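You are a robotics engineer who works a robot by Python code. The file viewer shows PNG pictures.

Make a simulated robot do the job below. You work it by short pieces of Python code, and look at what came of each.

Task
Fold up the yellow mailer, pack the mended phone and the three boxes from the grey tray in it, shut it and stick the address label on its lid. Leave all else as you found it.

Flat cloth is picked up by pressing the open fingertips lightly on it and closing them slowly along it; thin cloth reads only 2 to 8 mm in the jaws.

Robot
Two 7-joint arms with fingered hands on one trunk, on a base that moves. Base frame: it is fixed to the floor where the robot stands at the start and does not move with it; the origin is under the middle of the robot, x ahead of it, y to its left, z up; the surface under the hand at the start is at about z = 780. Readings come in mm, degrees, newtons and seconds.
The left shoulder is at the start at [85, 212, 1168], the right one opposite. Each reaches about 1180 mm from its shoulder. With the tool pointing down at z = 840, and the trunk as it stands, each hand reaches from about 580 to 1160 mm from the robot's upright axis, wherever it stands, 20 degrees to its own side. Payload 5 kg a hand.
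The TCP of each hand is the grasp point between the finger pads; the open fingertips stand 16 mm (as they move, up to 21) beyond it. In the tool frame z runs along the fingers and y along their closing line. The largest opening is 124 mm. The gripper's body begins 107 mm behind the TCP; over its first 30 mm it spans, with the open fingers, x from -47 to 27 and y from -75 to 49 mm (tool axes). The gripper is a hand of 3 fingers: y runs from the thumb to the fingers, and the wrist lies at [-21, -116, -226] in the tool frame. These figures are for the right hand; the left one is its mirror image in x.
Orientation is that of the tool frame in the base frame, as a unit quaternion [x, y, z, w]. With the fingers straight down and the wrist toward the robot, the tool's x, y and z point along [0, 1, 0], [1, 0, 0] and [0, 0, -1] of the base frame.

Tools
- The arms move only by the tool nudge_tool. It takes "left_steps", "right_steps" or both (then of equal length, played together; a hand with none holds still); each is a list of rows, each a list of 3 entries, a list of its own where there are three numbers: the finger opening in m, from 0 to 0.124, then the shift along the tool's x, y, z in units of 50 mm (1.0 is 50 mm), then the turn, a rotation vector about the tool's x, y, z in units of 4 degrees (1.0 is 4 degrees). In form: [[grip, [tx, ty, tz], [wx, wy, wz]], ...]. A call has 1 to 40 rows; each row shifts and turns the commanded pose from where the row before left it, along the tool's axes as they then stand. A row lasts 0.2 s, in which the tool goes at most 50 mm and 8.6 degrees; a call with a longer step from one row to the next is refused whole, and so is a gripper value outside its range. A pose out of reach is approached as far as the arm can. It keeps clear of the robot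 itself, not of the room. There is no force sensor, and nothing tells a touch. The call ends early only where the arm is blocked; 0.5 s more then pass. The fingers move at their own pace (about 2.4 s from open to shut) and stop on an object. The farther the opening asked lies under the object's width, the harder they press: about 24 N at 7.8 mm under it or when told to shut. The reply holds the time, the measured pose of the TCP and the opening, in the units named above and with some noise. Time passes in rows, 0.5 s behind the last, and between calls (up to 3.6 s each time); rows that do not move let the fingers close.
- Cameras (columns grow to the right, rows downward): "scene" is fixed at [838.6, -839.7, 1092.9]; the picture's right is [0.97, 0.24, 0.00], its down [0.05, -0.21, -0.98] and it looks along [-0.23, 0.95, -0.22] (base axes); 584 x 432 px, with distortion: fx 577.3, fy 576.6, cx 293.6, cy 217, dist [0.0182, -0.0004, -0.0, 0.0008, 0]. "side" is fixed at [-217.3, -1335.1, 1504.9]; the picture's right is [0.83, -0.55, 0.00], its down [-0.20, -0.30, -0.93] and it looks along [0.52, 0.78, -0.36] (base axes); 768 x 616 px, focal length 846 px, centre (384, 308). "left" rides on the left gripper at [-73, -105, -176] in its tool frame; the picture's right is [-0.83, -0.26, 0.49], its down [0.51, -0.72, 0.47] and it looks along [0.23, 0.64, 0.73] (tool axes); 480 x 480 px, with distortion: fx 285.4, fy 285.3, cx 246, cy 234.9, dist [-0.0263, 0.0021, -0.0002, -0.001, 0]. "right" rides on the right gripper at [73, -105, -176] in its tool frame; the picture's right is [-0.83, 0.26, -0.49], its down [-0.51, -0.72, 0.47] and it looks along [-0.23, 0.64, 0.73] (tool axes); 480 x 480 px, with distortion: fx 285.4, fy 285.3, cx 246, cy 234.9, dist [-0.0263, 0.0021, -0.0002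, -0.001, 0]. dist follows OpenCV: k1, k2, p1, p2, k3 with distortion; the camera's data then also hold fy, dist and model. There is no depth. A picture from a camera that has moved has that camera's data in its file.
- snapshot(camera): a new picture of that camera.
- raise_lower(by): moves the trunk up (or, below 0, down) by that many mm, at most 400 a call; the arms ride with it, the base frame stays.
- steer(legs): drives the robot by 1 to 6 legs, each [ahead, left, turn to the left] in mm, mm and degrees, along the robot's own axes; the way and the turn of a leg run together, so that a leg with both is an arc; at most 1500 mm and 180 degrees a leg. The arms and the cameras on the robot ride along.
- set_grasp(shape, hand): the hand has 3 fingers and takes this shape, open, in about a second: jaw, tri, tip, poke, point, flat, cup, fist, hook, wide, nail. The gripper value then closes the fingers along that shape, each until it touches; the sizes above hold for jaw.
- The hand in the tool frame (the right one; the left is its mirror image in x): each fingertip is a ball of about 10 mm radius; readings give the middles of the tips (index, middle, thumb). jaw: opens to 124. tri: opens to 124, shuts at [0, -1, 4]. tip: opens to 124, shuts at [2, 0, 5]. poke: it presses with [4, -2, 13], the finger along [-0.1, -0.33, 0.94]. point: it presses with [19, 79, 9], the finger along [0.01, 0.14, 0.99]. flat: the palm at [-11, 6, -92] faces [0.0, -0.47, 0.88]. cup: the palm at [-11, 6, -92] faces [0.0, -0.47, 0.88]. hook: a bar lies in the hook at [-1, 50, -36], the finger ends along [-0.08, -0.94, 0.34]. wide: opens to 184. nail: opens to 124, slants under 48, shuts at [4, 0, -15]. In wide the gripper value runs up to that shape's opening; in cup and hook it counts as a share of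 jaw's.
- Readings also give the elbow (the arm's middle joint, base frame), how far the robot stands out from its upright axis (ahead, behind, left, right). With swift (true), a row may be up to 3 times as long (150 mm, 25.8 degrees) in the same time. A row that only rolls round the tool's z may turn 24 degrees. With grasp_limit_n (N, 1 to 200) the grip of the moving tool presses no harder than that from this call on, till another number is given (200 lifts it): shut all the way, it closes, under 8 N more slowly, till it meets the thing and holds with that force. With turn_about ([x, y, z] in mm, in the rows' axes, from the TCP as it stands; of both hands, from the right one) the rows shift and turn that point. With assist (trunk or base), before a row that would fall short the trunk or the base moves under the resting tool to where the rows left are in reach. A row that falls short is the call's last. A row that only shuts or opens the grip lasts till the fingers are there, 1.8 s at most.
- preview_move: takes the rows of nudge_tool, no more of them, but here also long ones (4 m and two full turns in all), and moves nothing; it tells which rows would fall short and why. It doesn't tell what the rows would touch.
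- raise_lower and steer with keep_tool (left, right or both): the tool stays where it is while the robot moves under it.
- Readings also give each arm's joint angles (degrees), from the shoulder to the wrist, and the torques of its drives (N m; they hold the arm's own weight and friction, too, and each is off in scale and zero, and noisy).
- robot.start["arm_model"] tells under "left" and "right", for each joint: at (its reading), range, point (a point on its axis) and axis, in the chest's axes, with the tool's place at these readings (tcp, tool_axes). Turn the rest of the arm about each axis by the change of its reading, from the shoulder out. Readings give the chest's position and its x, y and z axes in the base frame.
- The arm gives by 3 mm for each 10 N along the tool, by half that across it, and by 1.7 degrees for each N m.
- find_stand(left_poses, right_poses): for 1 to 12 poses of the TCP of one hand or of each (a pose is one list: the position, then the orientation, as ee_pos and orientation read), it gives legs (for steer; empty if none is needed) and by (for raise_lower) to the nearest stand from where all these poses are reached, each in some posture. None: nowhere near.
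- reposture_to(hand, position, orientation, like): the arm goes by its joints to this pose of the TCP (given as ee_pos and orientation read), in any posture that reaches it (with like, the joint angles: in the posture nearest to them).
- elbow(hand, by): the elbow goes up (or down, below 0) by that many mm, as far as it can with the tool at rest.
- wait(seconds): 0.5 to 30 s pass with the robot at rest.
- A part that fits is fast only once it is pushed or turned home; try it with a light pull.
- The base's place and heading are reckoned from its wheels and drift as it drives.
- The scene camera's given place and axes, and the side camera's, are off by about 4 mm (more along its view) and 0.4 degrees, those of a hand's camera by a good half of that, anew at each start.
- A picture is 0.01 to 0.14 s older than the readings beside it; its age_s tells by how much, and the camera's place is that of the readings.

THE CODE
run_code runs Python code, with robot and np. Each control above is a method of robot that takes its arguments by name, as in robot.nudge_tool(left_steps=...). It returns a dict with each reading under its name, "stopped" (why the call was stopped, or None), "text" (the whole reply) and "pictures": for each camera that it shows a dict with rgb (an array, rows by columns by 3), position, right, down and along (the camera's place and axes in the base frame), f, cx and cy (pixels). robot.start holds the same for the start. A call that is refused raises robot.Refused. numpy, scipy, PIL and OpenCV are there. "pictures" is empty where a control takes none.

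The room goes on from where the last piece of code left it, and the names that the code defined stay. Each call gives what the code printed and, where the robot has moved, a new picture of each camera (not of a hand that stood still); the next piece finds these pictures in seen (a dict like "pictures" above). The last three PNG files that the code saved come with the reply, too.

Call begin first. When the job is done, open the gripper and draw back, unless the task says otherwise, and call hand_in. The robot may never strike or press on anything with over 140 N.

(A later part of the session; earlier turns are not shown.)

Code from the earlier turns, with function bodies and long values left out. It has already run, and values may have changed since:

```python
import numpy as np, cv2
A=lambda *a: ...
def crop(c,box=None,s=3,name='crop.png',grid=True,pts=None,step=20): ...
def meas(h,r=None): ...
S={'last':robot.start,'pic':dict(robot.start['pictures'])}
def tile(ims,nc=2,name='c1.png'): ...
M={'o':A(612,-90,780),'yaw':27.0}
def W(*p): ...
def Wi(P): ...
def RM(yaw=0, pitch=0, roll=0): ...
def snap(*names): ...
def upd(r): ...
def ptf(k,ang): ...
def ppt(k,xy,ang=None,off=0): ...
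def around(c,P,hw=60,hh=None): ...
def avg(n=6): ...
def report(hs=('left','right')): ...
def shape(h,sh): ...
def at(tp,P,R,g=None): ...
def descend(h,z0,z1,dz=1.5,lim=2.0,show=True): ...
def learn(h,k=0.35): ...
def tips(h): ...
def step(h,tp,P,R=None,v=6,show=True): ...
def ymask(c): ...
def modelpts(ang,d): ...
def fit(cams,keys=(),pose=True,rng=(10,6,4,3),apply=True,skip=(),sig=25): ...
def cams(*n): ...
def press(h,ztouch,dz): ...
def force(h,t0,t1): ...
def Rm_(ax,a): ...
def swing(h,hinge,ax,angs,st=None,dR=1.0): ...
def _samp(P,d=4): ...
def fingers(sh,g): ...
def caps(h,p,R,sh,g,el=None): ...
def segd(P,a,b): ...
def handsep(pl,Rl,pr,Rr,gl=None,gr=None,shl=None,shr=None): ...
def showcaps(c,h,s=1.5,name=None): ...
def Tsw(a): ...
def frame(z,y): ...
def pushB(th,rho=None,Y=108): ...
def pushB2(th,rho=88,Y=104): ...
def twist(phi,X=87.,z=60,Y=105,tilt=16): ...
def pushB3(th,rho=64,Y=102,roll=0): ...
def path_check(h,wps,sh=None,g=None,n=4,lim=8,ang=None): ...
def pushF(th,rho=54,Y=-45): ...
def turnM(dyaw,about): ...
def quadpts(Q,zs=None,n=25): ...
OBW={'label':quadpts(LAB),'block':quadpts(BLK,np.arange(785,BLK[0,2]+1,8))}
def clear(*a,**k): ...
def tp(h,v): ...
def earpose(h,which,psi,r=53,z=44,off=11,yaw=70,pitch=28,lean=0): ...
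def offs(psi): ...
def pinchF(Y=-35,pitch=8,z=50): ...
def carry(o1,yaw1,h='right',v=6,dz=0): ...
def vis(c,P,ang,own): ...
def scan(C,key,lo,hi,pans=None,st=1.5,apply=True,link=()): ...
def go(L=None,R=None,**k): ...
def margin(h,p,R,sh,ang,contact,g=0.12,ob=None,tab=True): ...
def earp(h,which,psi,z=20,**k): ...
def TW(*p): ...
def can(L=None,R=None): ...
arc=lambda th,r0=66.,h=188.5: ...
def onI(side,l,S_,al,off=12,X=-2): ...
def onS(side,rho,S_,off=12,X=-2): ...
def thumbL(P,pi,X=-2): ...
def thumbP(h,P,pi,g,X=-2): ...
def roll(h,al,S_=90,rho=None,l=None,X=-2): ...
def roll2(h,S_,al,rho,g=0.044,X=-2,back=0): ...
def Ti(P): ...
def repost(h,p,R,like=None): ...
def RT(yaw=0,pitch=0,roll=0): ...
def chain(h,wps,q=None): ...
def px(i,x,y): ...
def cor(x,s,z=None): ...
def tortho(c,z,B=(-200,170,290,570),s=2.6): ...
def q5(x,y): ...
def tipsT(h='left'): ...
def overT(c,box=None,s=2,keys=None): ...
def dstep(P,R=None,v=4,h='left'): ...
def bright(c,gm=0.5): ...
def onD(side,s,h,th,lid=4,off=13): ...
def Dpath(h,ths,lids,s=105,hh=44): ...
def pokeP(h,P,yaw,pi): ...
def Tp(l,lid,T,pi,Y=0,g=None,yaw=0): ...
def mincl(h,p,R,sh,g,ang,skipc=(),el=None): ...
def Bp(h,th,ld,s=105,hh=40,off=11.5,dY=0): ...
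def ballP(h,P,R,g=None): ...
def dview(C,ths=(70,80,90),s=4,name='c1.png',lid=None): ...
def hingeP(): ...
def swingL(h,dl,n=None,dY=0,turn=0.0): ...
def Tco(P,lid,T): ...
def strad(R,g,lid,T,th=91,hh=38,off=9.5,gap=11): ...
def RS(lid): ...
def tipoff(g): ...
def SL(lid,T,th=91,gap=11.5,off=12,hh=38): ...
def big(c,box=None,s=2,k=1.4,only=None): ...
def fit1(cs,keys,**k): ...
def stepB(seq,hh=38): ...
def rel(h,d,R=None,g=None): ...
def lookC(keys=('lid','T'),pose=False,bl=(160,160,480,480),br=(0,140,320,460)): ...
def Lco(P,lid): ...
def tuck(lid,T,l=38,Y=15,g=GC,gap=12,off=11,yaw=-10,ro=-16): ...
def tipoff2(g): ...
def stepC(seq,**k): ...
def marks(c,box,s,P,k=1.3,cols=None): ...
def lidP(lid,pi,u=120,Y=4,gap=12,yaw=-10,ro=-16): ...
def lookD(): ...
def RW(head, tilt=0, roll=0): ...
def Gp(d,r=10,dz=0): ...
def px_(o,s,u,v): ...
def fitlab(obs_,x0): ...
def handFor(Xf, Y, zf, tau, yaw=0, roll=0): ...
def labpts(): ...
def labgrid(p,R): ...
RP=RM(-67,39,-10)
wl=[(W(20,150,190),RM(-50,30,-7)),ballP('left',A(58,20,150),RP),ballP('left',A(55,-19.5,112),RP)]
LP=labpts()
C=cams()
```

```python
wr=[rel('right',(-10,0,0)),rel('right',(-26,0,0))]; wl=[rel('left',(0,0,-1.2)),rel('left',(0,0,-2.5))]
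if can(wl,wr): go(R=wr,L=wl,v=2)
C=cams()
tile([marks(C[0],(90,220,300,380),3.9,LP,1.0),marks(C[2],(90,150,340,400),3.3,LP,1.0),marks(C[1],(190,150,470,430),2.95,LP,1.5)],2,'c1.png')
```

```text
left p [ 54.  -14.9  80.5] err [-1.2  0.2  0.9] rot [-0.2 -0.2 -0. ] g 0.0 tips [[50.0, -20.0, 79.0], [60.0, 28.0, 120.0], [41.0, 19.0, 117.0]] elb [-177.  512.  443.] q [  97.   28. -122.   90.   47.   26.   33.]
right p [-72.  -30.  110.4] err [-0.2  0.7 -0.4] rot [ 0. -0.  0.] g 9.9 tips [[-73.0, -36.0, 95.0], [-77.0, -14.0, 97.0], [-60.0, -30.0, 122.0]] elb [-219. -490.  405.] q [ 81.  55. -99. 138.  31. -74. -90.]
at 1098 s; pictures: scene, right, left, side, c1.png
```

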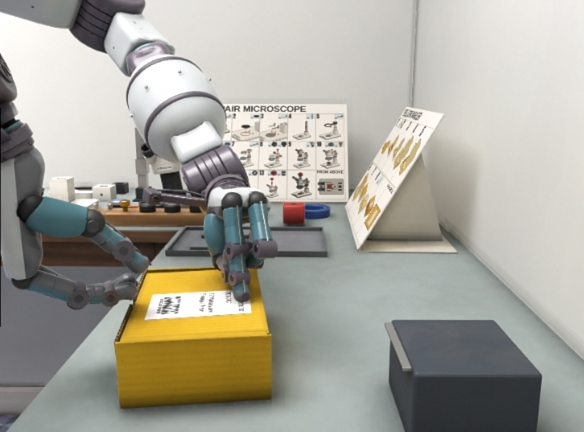

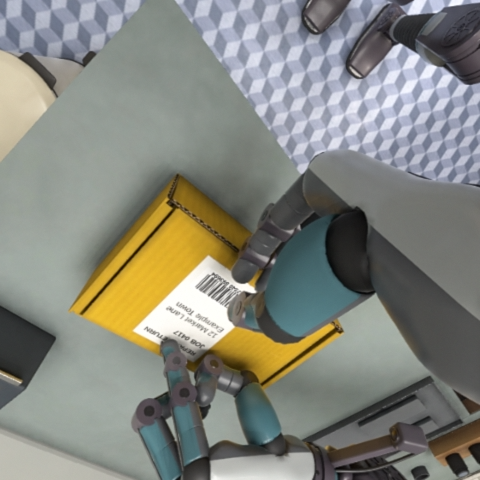

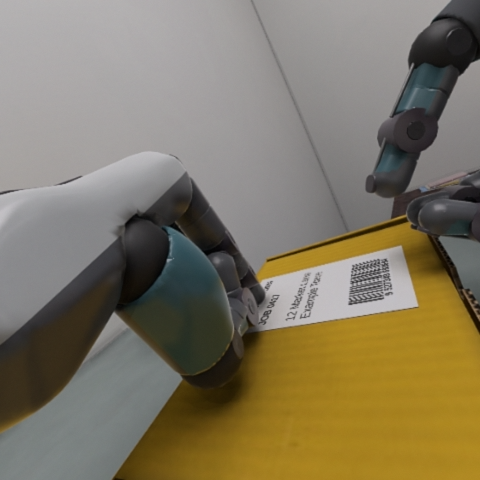

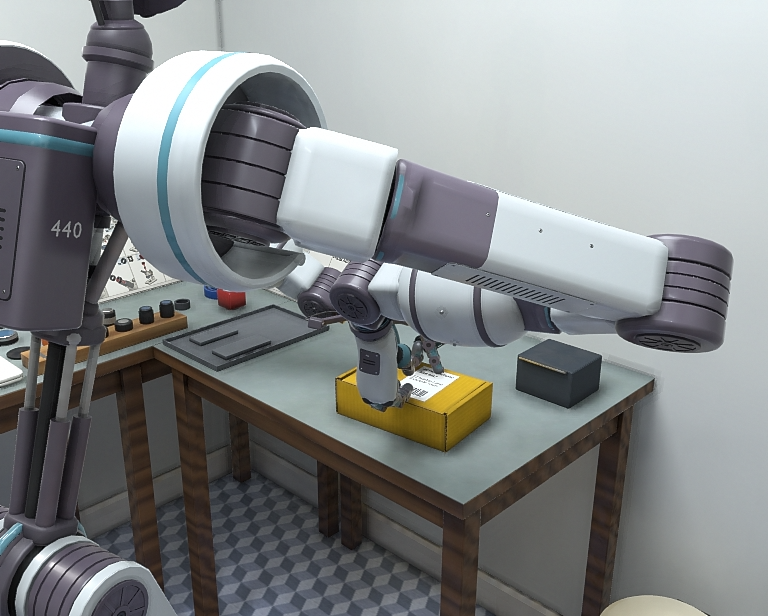

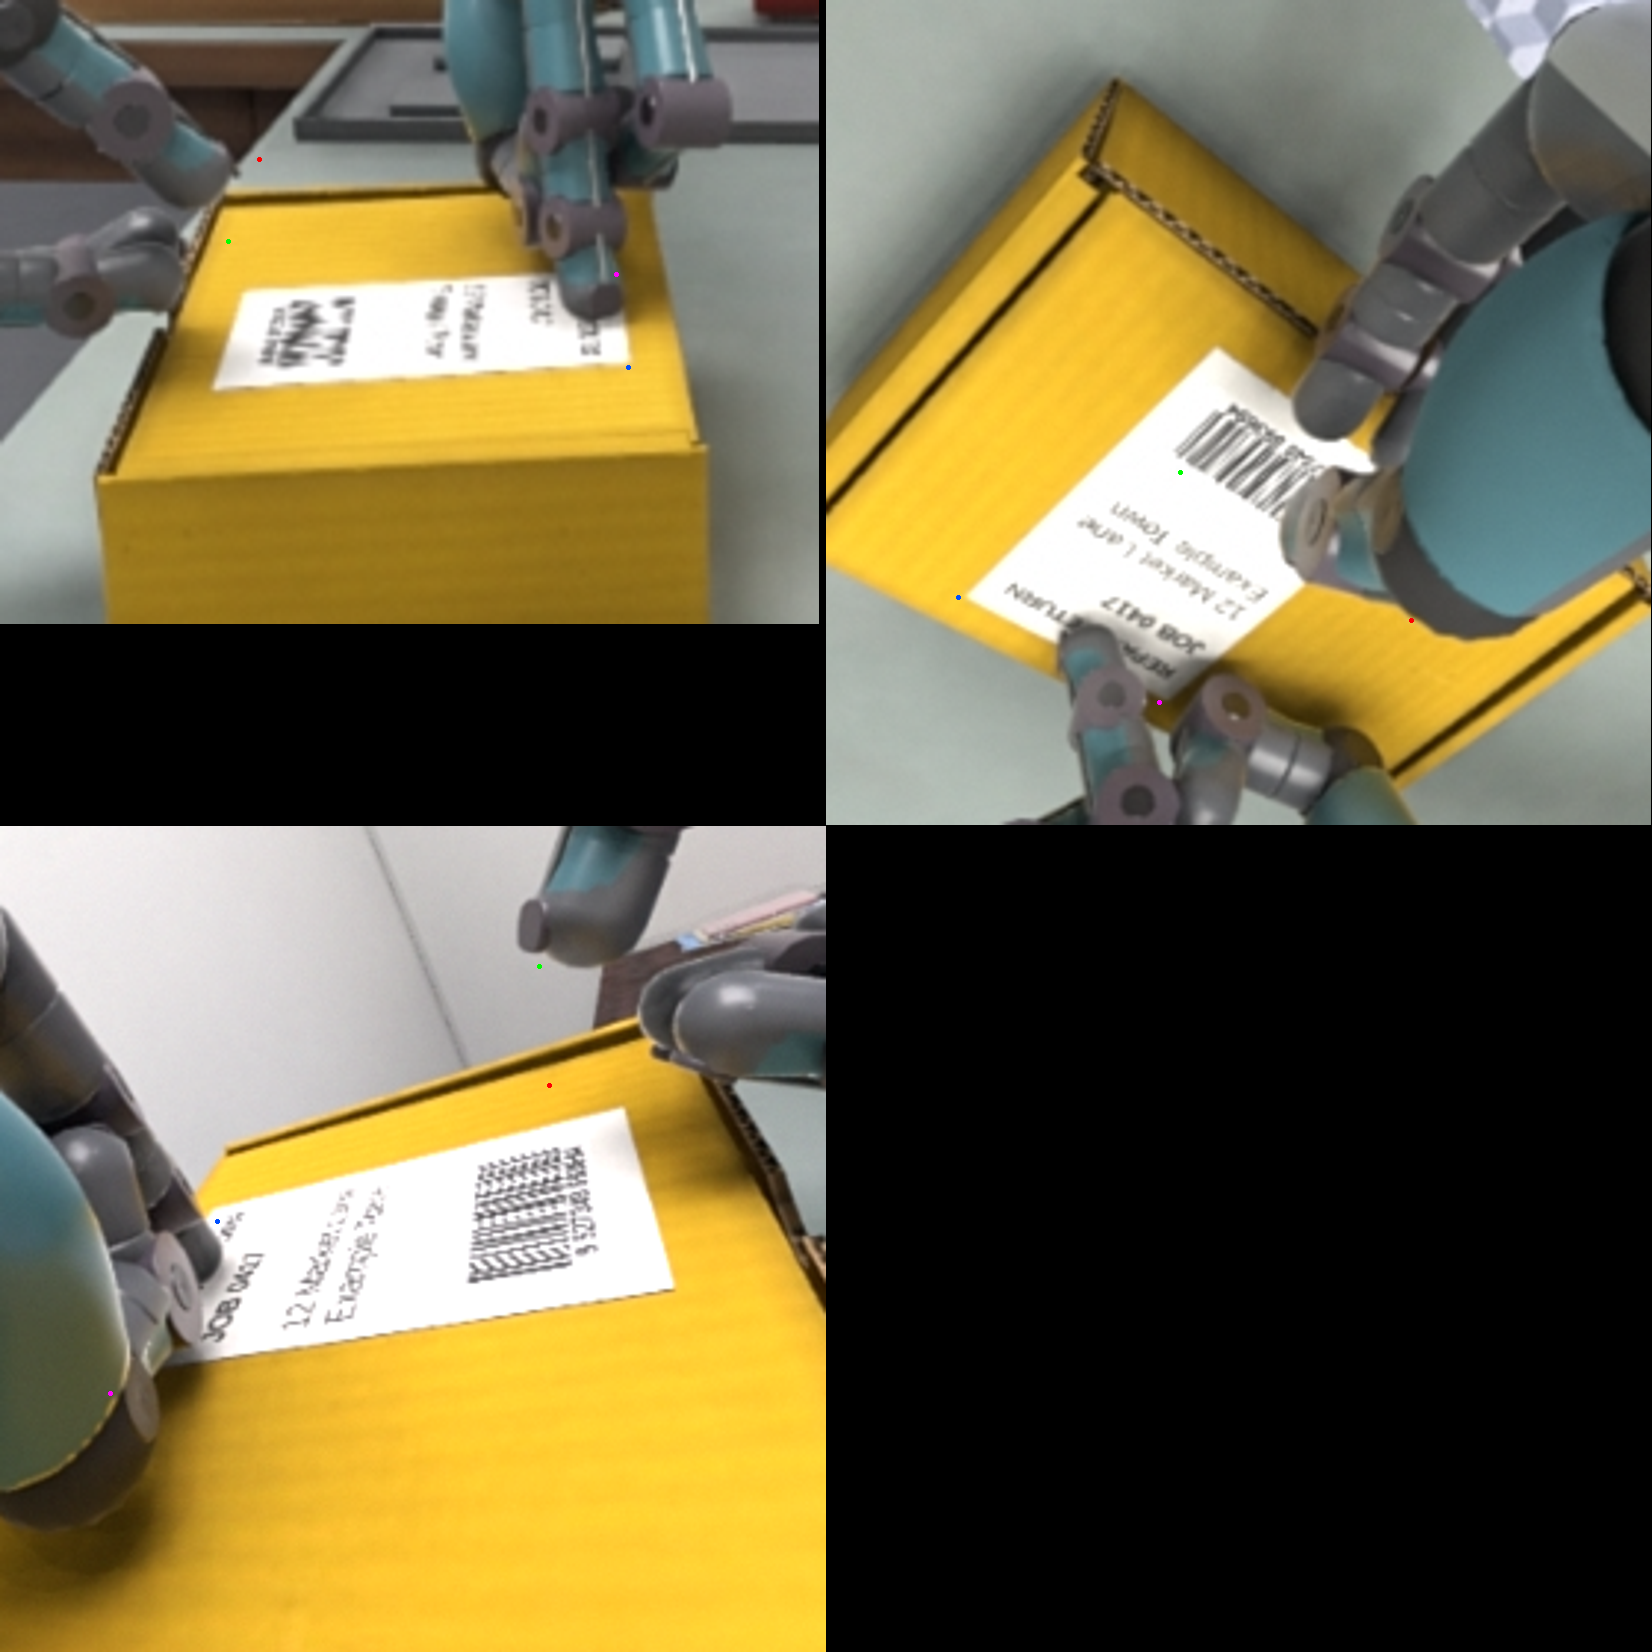

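```python
OBW['label']=np.array([W(0,-19,60)])
wr=[rel('right',(2,-15,25)),(W(-45,-120,170),None),(W(-10,-230,190),RW(M['yaw']+12,25))]
path_check('right',wr,lim=10)
if can(R=wr): go(R=wr,v=12,w=3)
def pressL(X,Y,zs,hold=1.0):
    go(L=ballP('left',A(X,Y,90),RP),v=12,quiet=True); learn('left')
    go(L=ballP('left',A(X,Y,83),RP),v=3,quiet=True); t0=A(S['last']['left_joint torques']); o=[]
    for z in zs:
        go(L=ballP('left',A(X,Y,z),RP),v=2,quiet=True); p,_=meas('left')
        o.append((z,force('left',t0,A(S['last']['left_joint torques'])).round(0).tolist(),round(float(tips('left')[0][2]),1)))
    upd(robot.wait(seconds=hold)); print(X,Y,o)
    go(L=ballP('left',A(X,Y,90),RP),v=4,quiet=True)
go(L=ballP('left',A(51,-19.5,76.5),RP),v=2,quiet=True); upd(robot.wait(seconds=1.0)); print(tips('left')[0])
go(L=ballP('left',A(51,-19.5,90),RP),v=4,quiet=True)
pressL(4,-19.5,(78,76,74.5))
C=lookD()
```

```text
right p [  -8.5 -229.7  189.9] err [ 1.5  0.3 -0.1] rot [0.  0.1 0. ] g 9.9 tips [[-8.0, -238.0, 175.0], [-13.0, -216.0, 175.0], [2.0, -228.0, 202.0]] elb [-383. -608.  510.] q [  87.   82.  -94.  137.   45.  -60. -118.]
[ 50.9 -23.2  79. ]
4 -19.5 [(78, [2.0, -1.0, 2.0], 78.5), (76, [2.0, -3.0, 2.0], 77.4), (74.5, [1.0, -1.0, 7.0], 78.0)]
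at 1113 s; pictures: scene, right, left, side, c1.png
```

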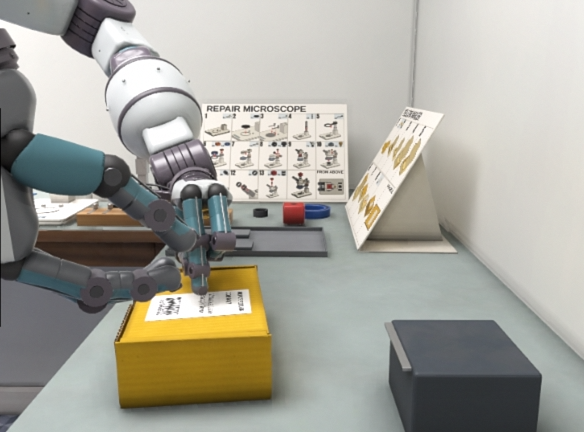

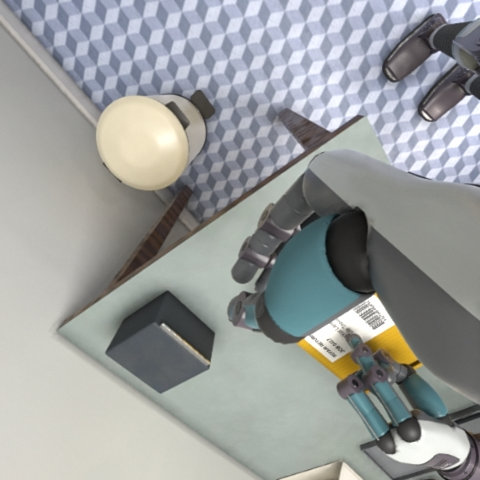

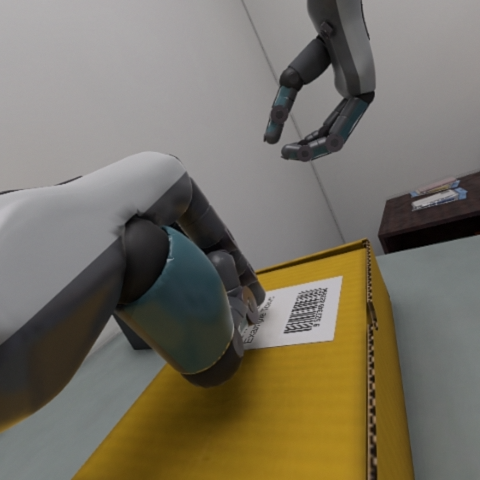

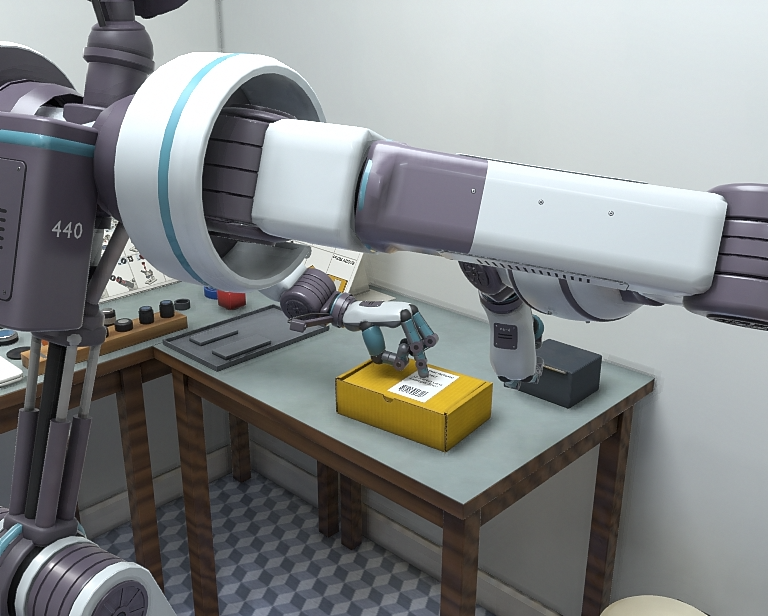

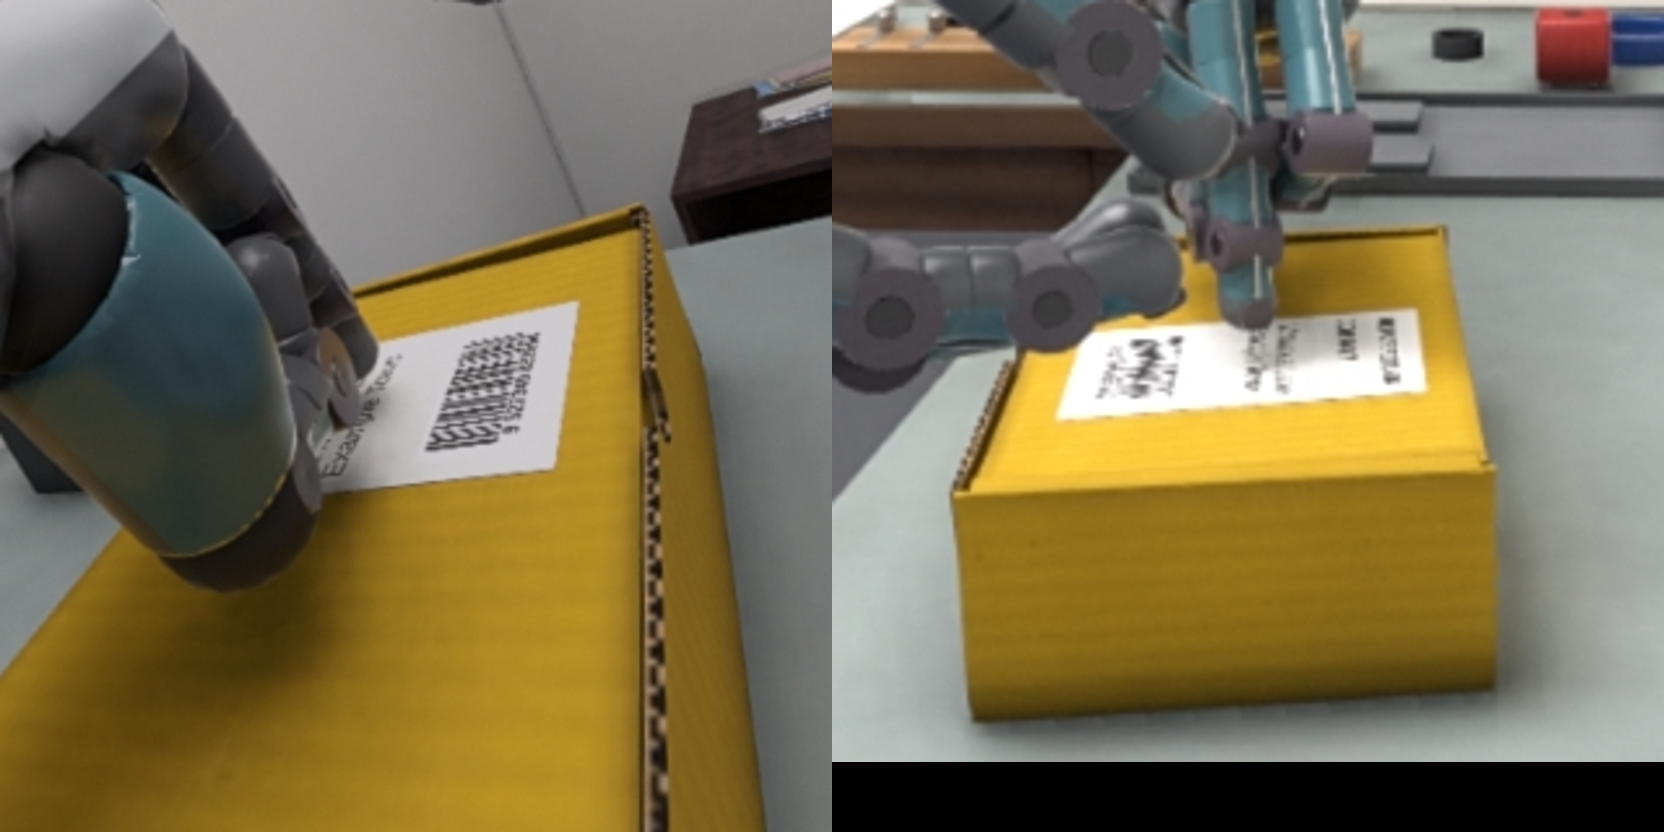

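```python
pressL(-38,-19.5,(76,74.5,73,71.5))
pressL(46,4,(78,76,74.5)); pressL(46,-44,(78,76,74.5))
C=lookD()
```

```text
-38 -19.5 [(76, [-0.0, -1.0, 2.0], 76.4), (74.5, [2.0, -2.0, 2.0], 76.3), (73, [2.0, -0.0, 5.0], 75.9), (71.5, [-2.0, 1.0, 8.0], 74.5)]
46 4 [(78, [-1.0, 2.0, 4.0], 78.7), (76, [1.0, 1.0, 7.0], 79.3), (74.5, [1.0, 0.0, 8.0], 79.5)]
46 -44 [(78, [-1.0, 2.0, 5.0], 79.9), (76, [-1.0, 3.0, 8.0], 80.5), (74.5, [-2.0, 3.0, 10.0], 80.2)]
at 1134 s; pictures: scene, left, side, c1.png
```

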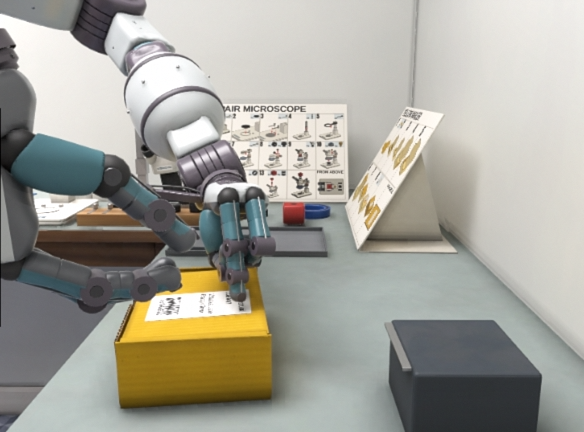

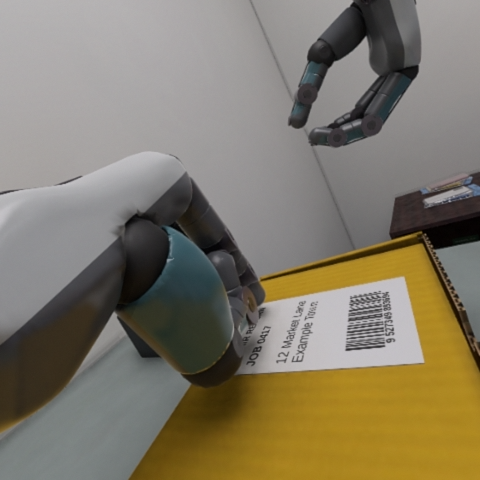

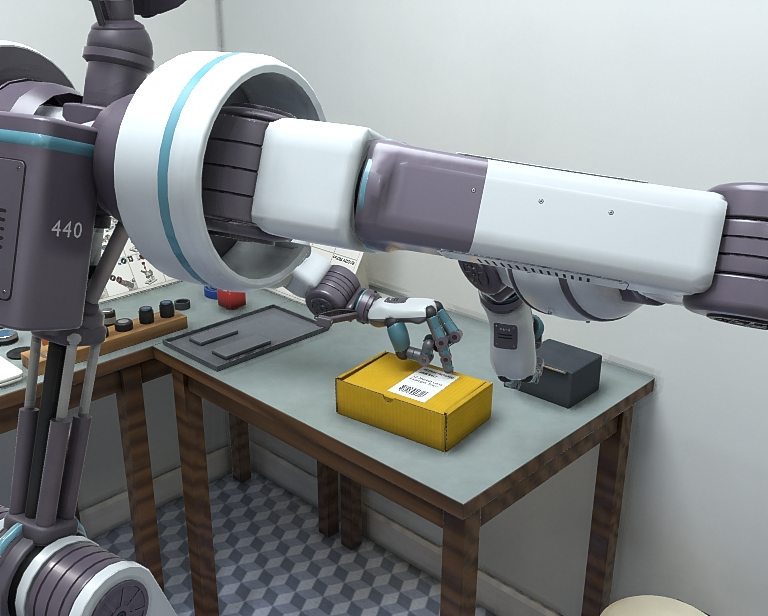

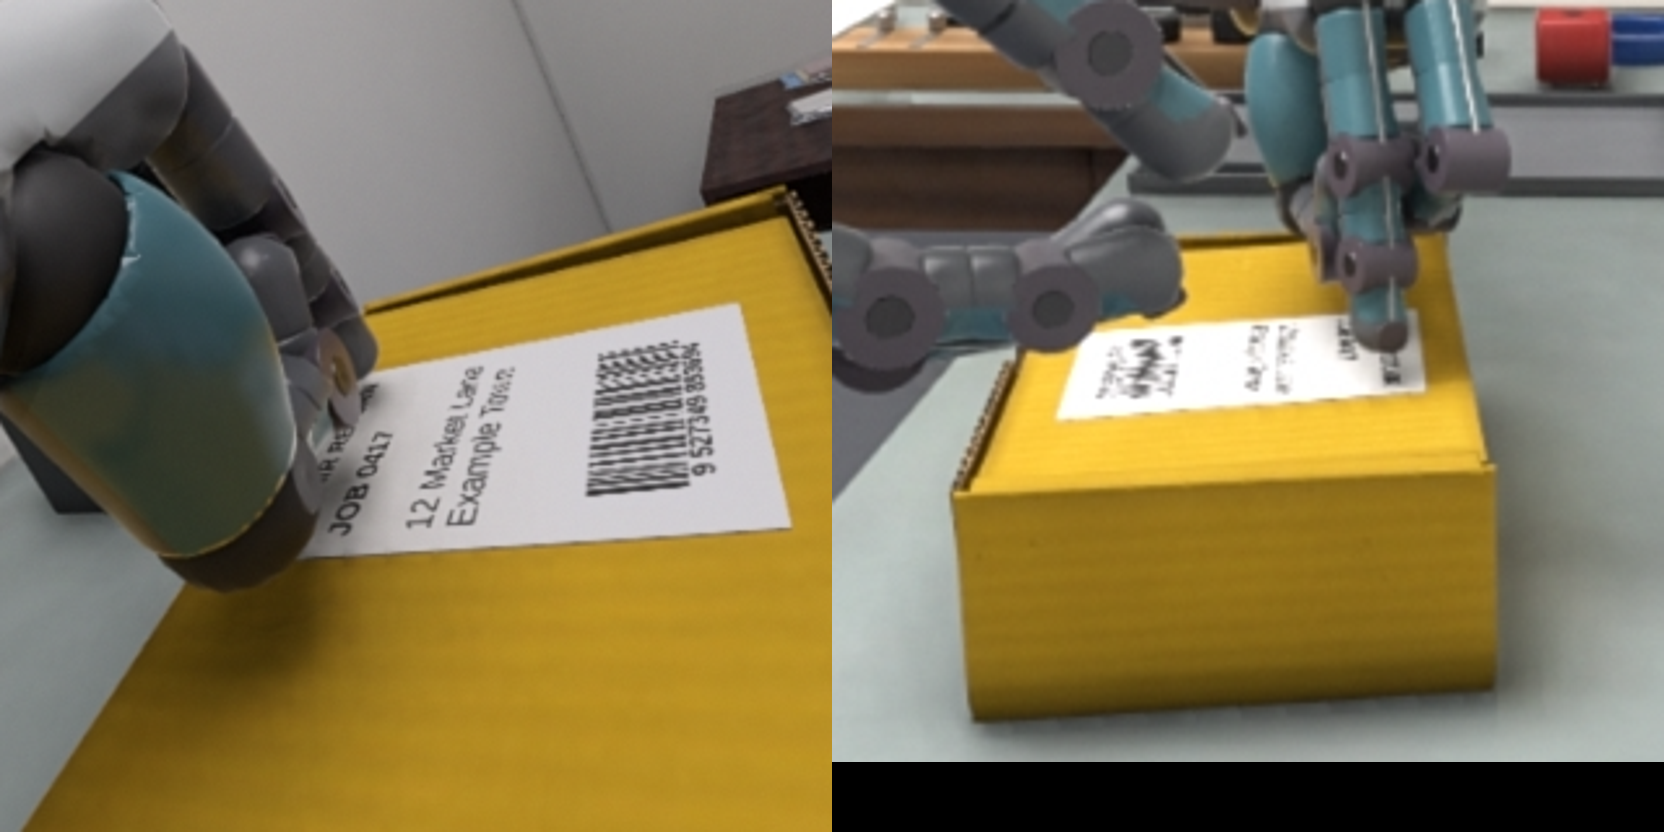

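```python
pressL(-38,4,(75,73,71)); pressL(-38,-44,(75,73,71)); pressL(4,-19.5,(77,74,71.5),1.5)
go(L=ballP('left',A(4,-19.5,100),RP),v=6,quiet=True); sa=snap('scene'); la=snap('left')
go(L=ballP('left',A(4,-19.5,83),RP),v=6,quiet=True); go(L=ballP('left',A(4,-19.5,76),RP),v=2,quiet=True)
t0=A(S['last']['left_joint torques'])
go(L=ballP('left',A(11,-19.5,76.3),RP),v=1.5,quiet=True); print(force('left',t0,A(S['last']['left_joint torques'])),tips('left')[0])
go(L=ballP('left',A(11,-19.5,86),RP),v=3,quiet=True); go(L=ballP('left',A(4,-19.5,100),RP),v=6,quiet=True)
sb=snap('scene'); lb=snap('left')
tile([crop(sa,(105,255,285,415),4.5,None,False),crop(sb,(105,255,285,415),4.5,None,False),crop(la,(200,220,420,440),3.68,None,False),crop(lb,(200,220,420,440),3.68,None,False)],2,'c1.png')
```

```text
-38 4 [(75, [-0.0, -1.0, 2.0], 77.3), (73, [2.0, -2.0, 6.0], 76.5), (71, [-0.0, -2.0, 9.0], 75.5)]
-38 -44 [(75, [-1.0, -2.0, 2.0], 75.9), (73, [-0.0, -2.0, 5.0], 77.1), (71, [1.0, -2.0, 7.0], 77.0)]
4 -19.5 [(77, [2.0, -1.0, 2.0], 77.7), (74, [-1.0, 2.0, 7.0], 76.5), (71.5, [-0.0, 0.0, 10.0], 76.0)]
[-3.   0.9  2.4] [  8.5 -17.1  77.4]
at 1164 s; pictures: scene, left, side, c1.png
```

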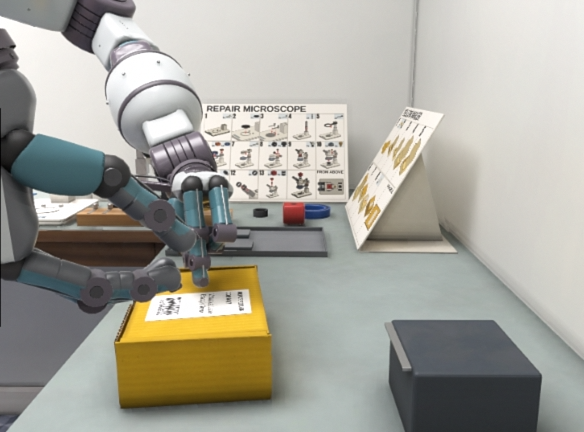

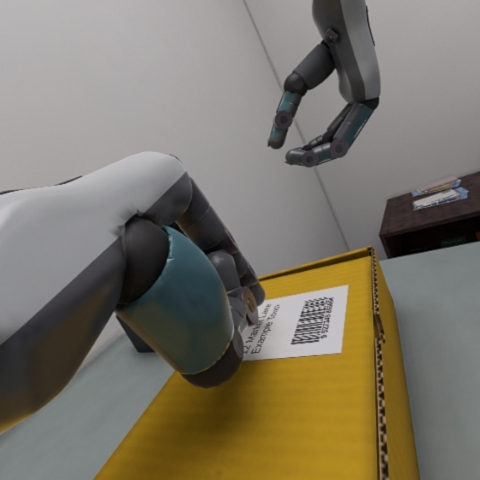

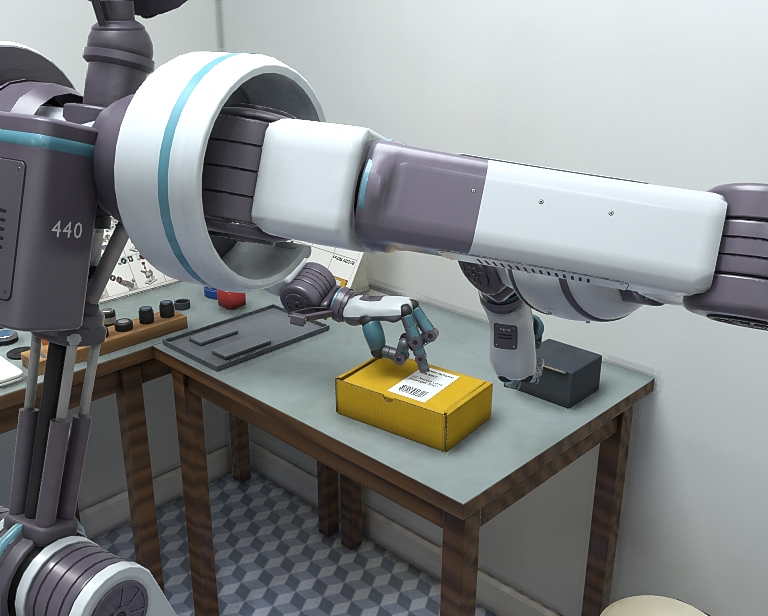

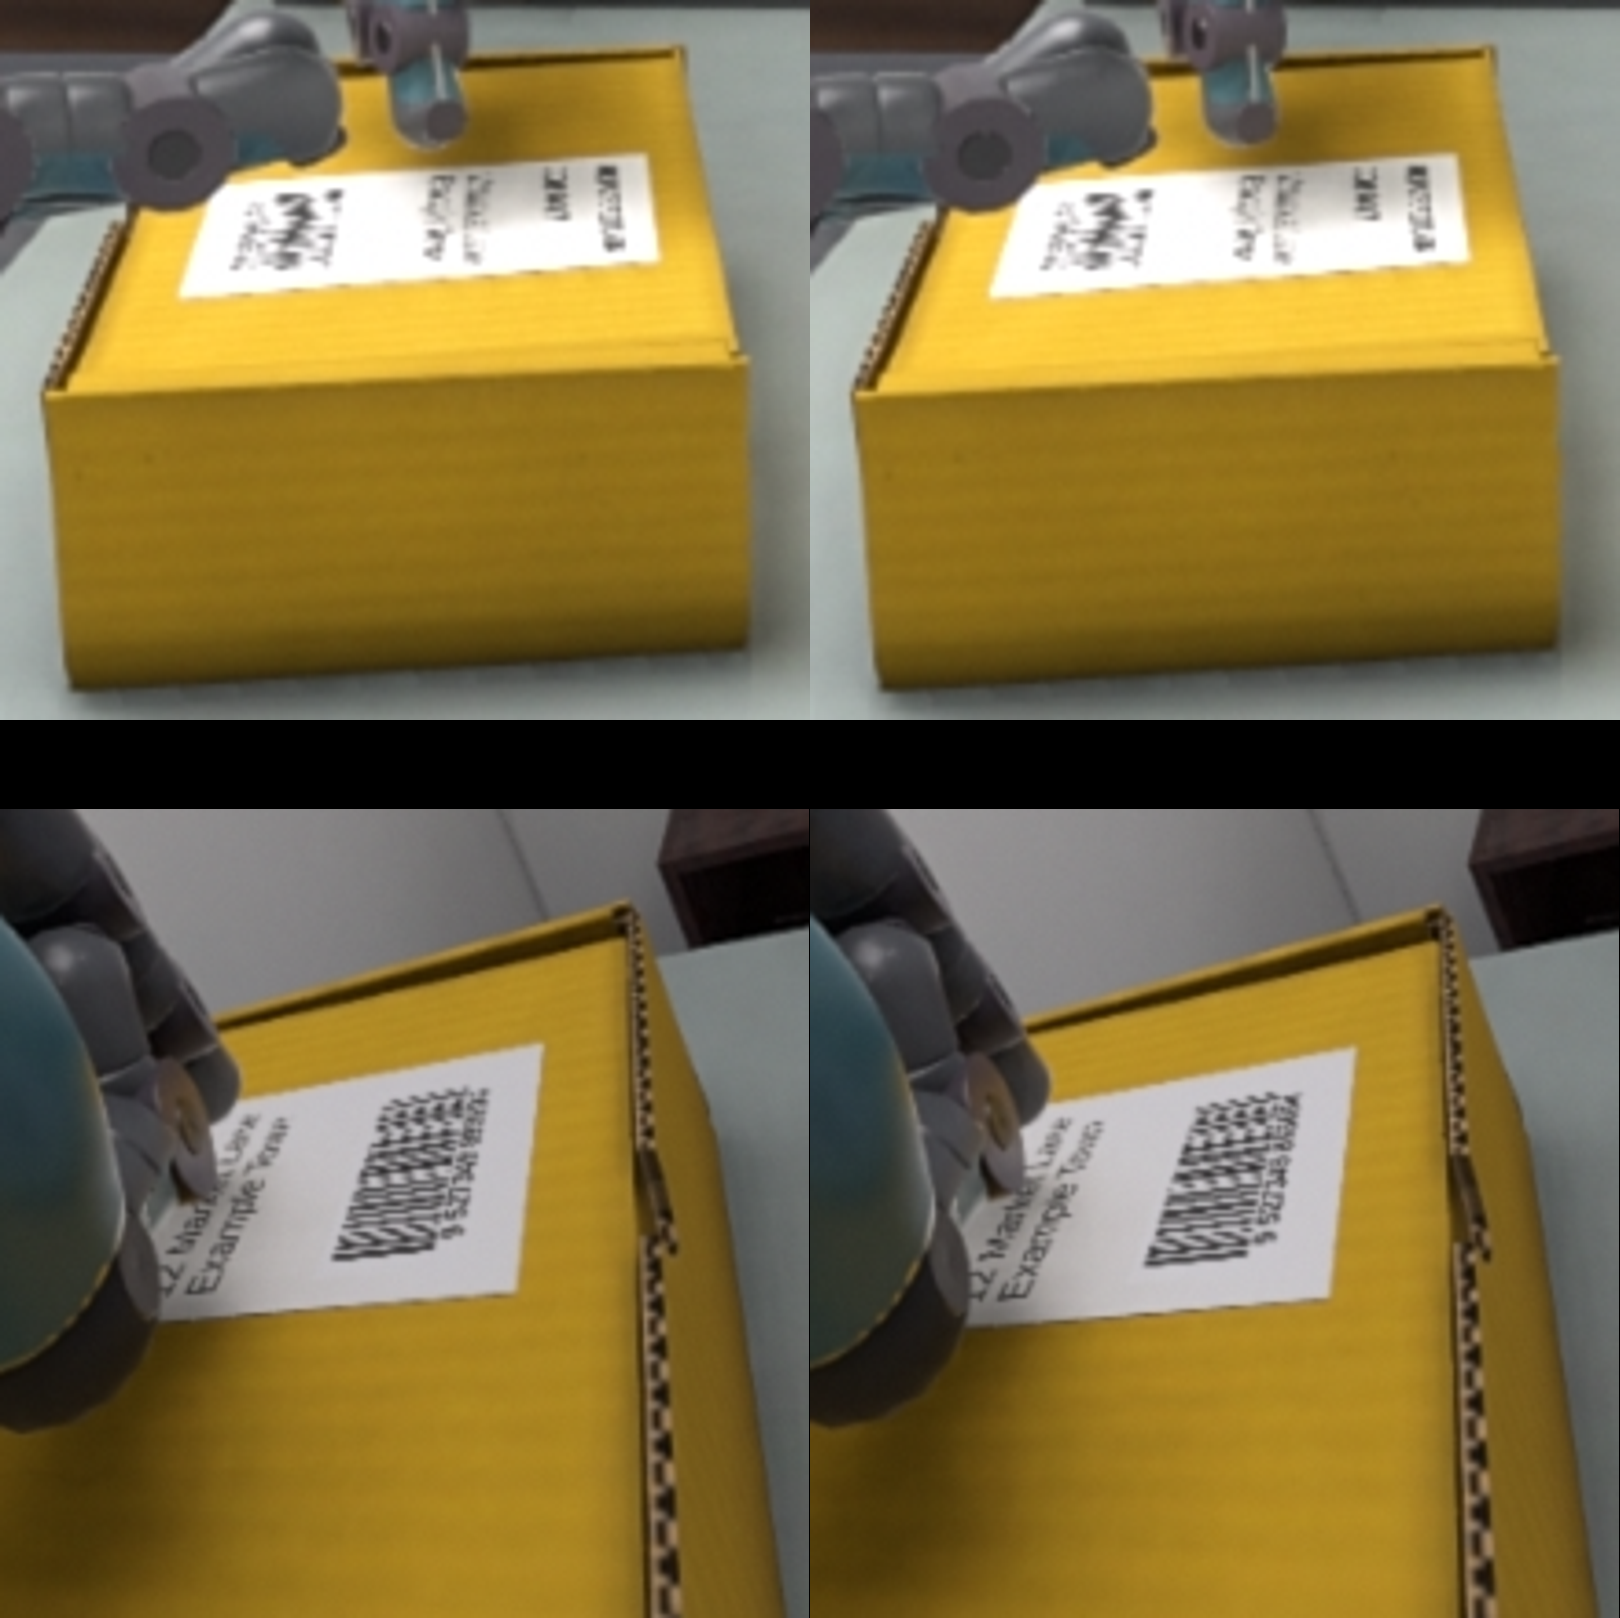

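```python
go(L=ballP('left',A(4,-28,83),RP),v=6,quiet=True); t0=A(S['last']['left_joint torques']); go(L=ballP('left',A(4,-28,73.5),RP),v=2,quiet=True)
print(force('left',t0,A(S['last']['left_joint torques'])),tips('left')[0])
for Y in (-21,-14):
    go(L=ballP('left',A(4,Y,73.5),RP),v=1.5,quiet=True); print(force('left',t0,A(S['last']['left_joint torques'])),tips('left')[0])
go(L=ballP('left',A(4,-14,86),RP),v=3,quiet=True); go(L=ballP('left',A(4,-19.5,100),RP),v=6,quiet=True)
sb=snap('scene'); lb=snap('left')
tile([crop(sa,(105,255,285,415),4.5,None,False),crop(sb,(105,255,285,415),4.5,None,False),crop(la,(200,220,420,440),3.68,None,False),crop(lb,(200,220,420,440),3.68,None,False)],2,'c1.png')
```

```text
[-1.9  4.  10.3] [  4.1 -26.5  77.1]
[ 1.1 -5.   5.9] [  5.7 -22.7  77.5]
[ 1.5 -5.6 12.1] [  4.2 -12.6  78.2]
at 1172 s; pictures: scene, side, c1.png
```

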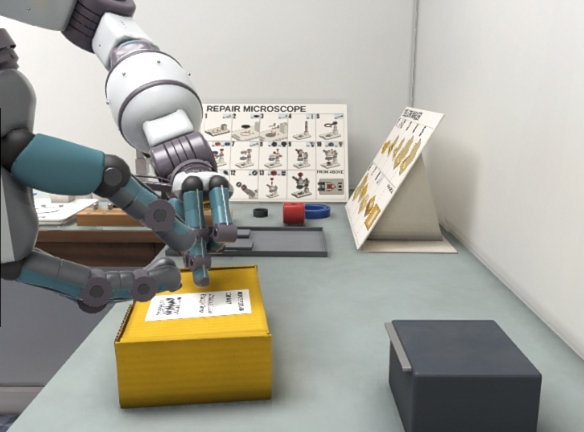

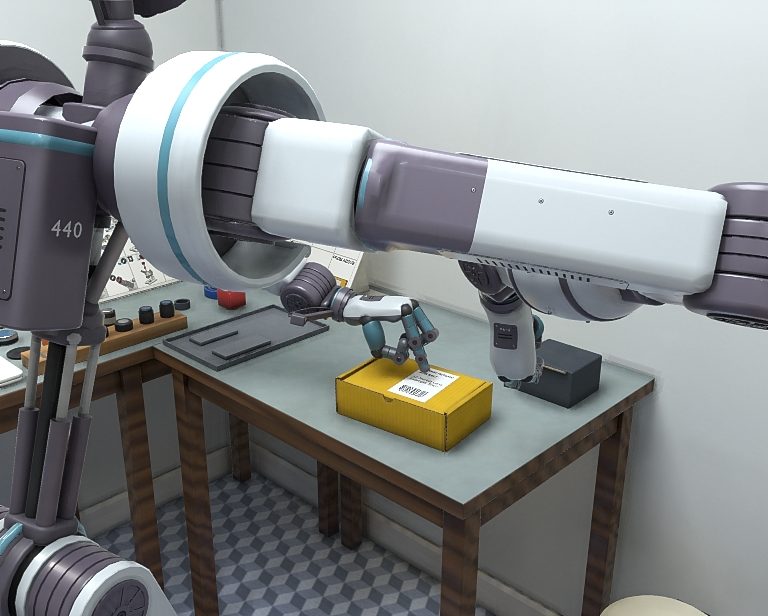

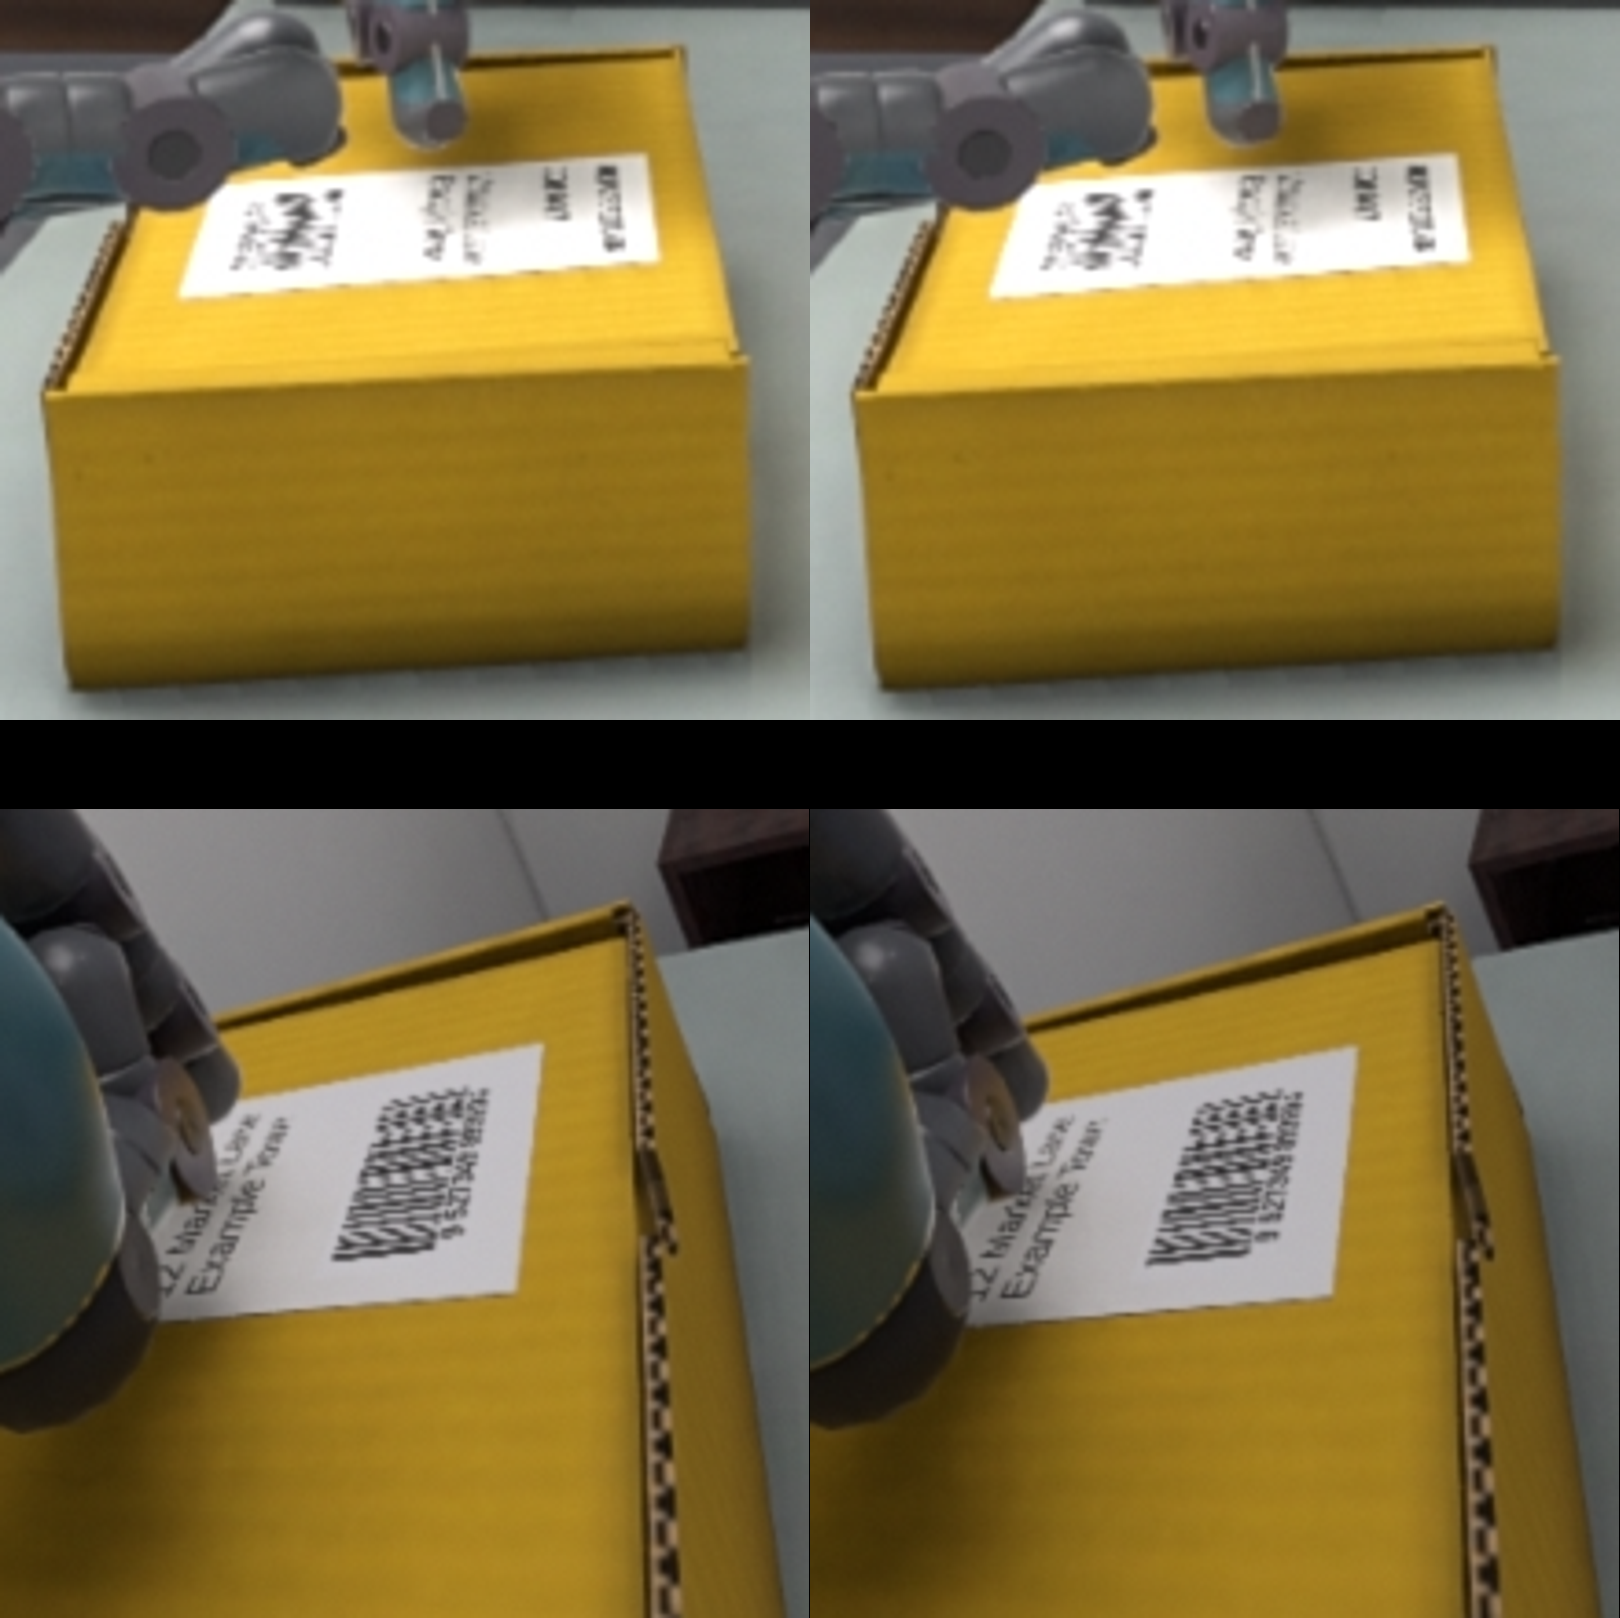

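```python
zc=lambda X: 73.8+(X-4)*0.038
for Y,(Xa,Xb) in ((-19.5,(52,-44)),(7,(-44,52)),(-46,(52,-44))):
    go(L=ballP('left',A(Xa,Y,90),RP),v=12,quiet=True); learn('left')
    go(L=ballP('left',A(Xa,Y,zc(Xa)+9),RP),v=4,quiet=True); t0=A(S['last']['left_joint torques'])
    go(L=ballP('left',A(Xa,Y,zc(Xa)),RP),v=2,quiet=True); f0=force('left',t0,A(S['last']['left_joint torques']))
    go(L=ballP('left',A(Xb,Y,zc(Xb)),RP),v=4,quiet=True); print(Y,f0,tips('left')[0],Wi(meas('left')[0])-Wi(S['left'][0]))
    go(L=ballP('left',A(Xb,Y,90),RP),v=4,quiet=True)
go(L=ballP('left',A(4,-19.5,100),RP),v=8,quiet=True)
sb=snap('scene'); lb=snap('left')
tile([crop(sa,(105,255,285,415),4.5,None,False),crop(sb,(105,255,285,415),4.5,None,False),crop(la,(200,220,420,440),3.68,None,False),crop(lb,(200,220,420,440),3.68,None,False)],2,'c1.png')
```

```text
-19.5 [ 2.5 -0.9  8.9] [-40.1 -17.9  74.8] [3.3 1.2 3.3]
7 [ 2.3 -3.2  7.7] [49.5  7.7 77.9] [-1.3  0.3  3.5]
-46 [0.1 0.3 6.4] [-40.7 -46.5  76.1] [1.7 0.9 3.8]
at 1205 s; pictures: scene, side, c1.png
```

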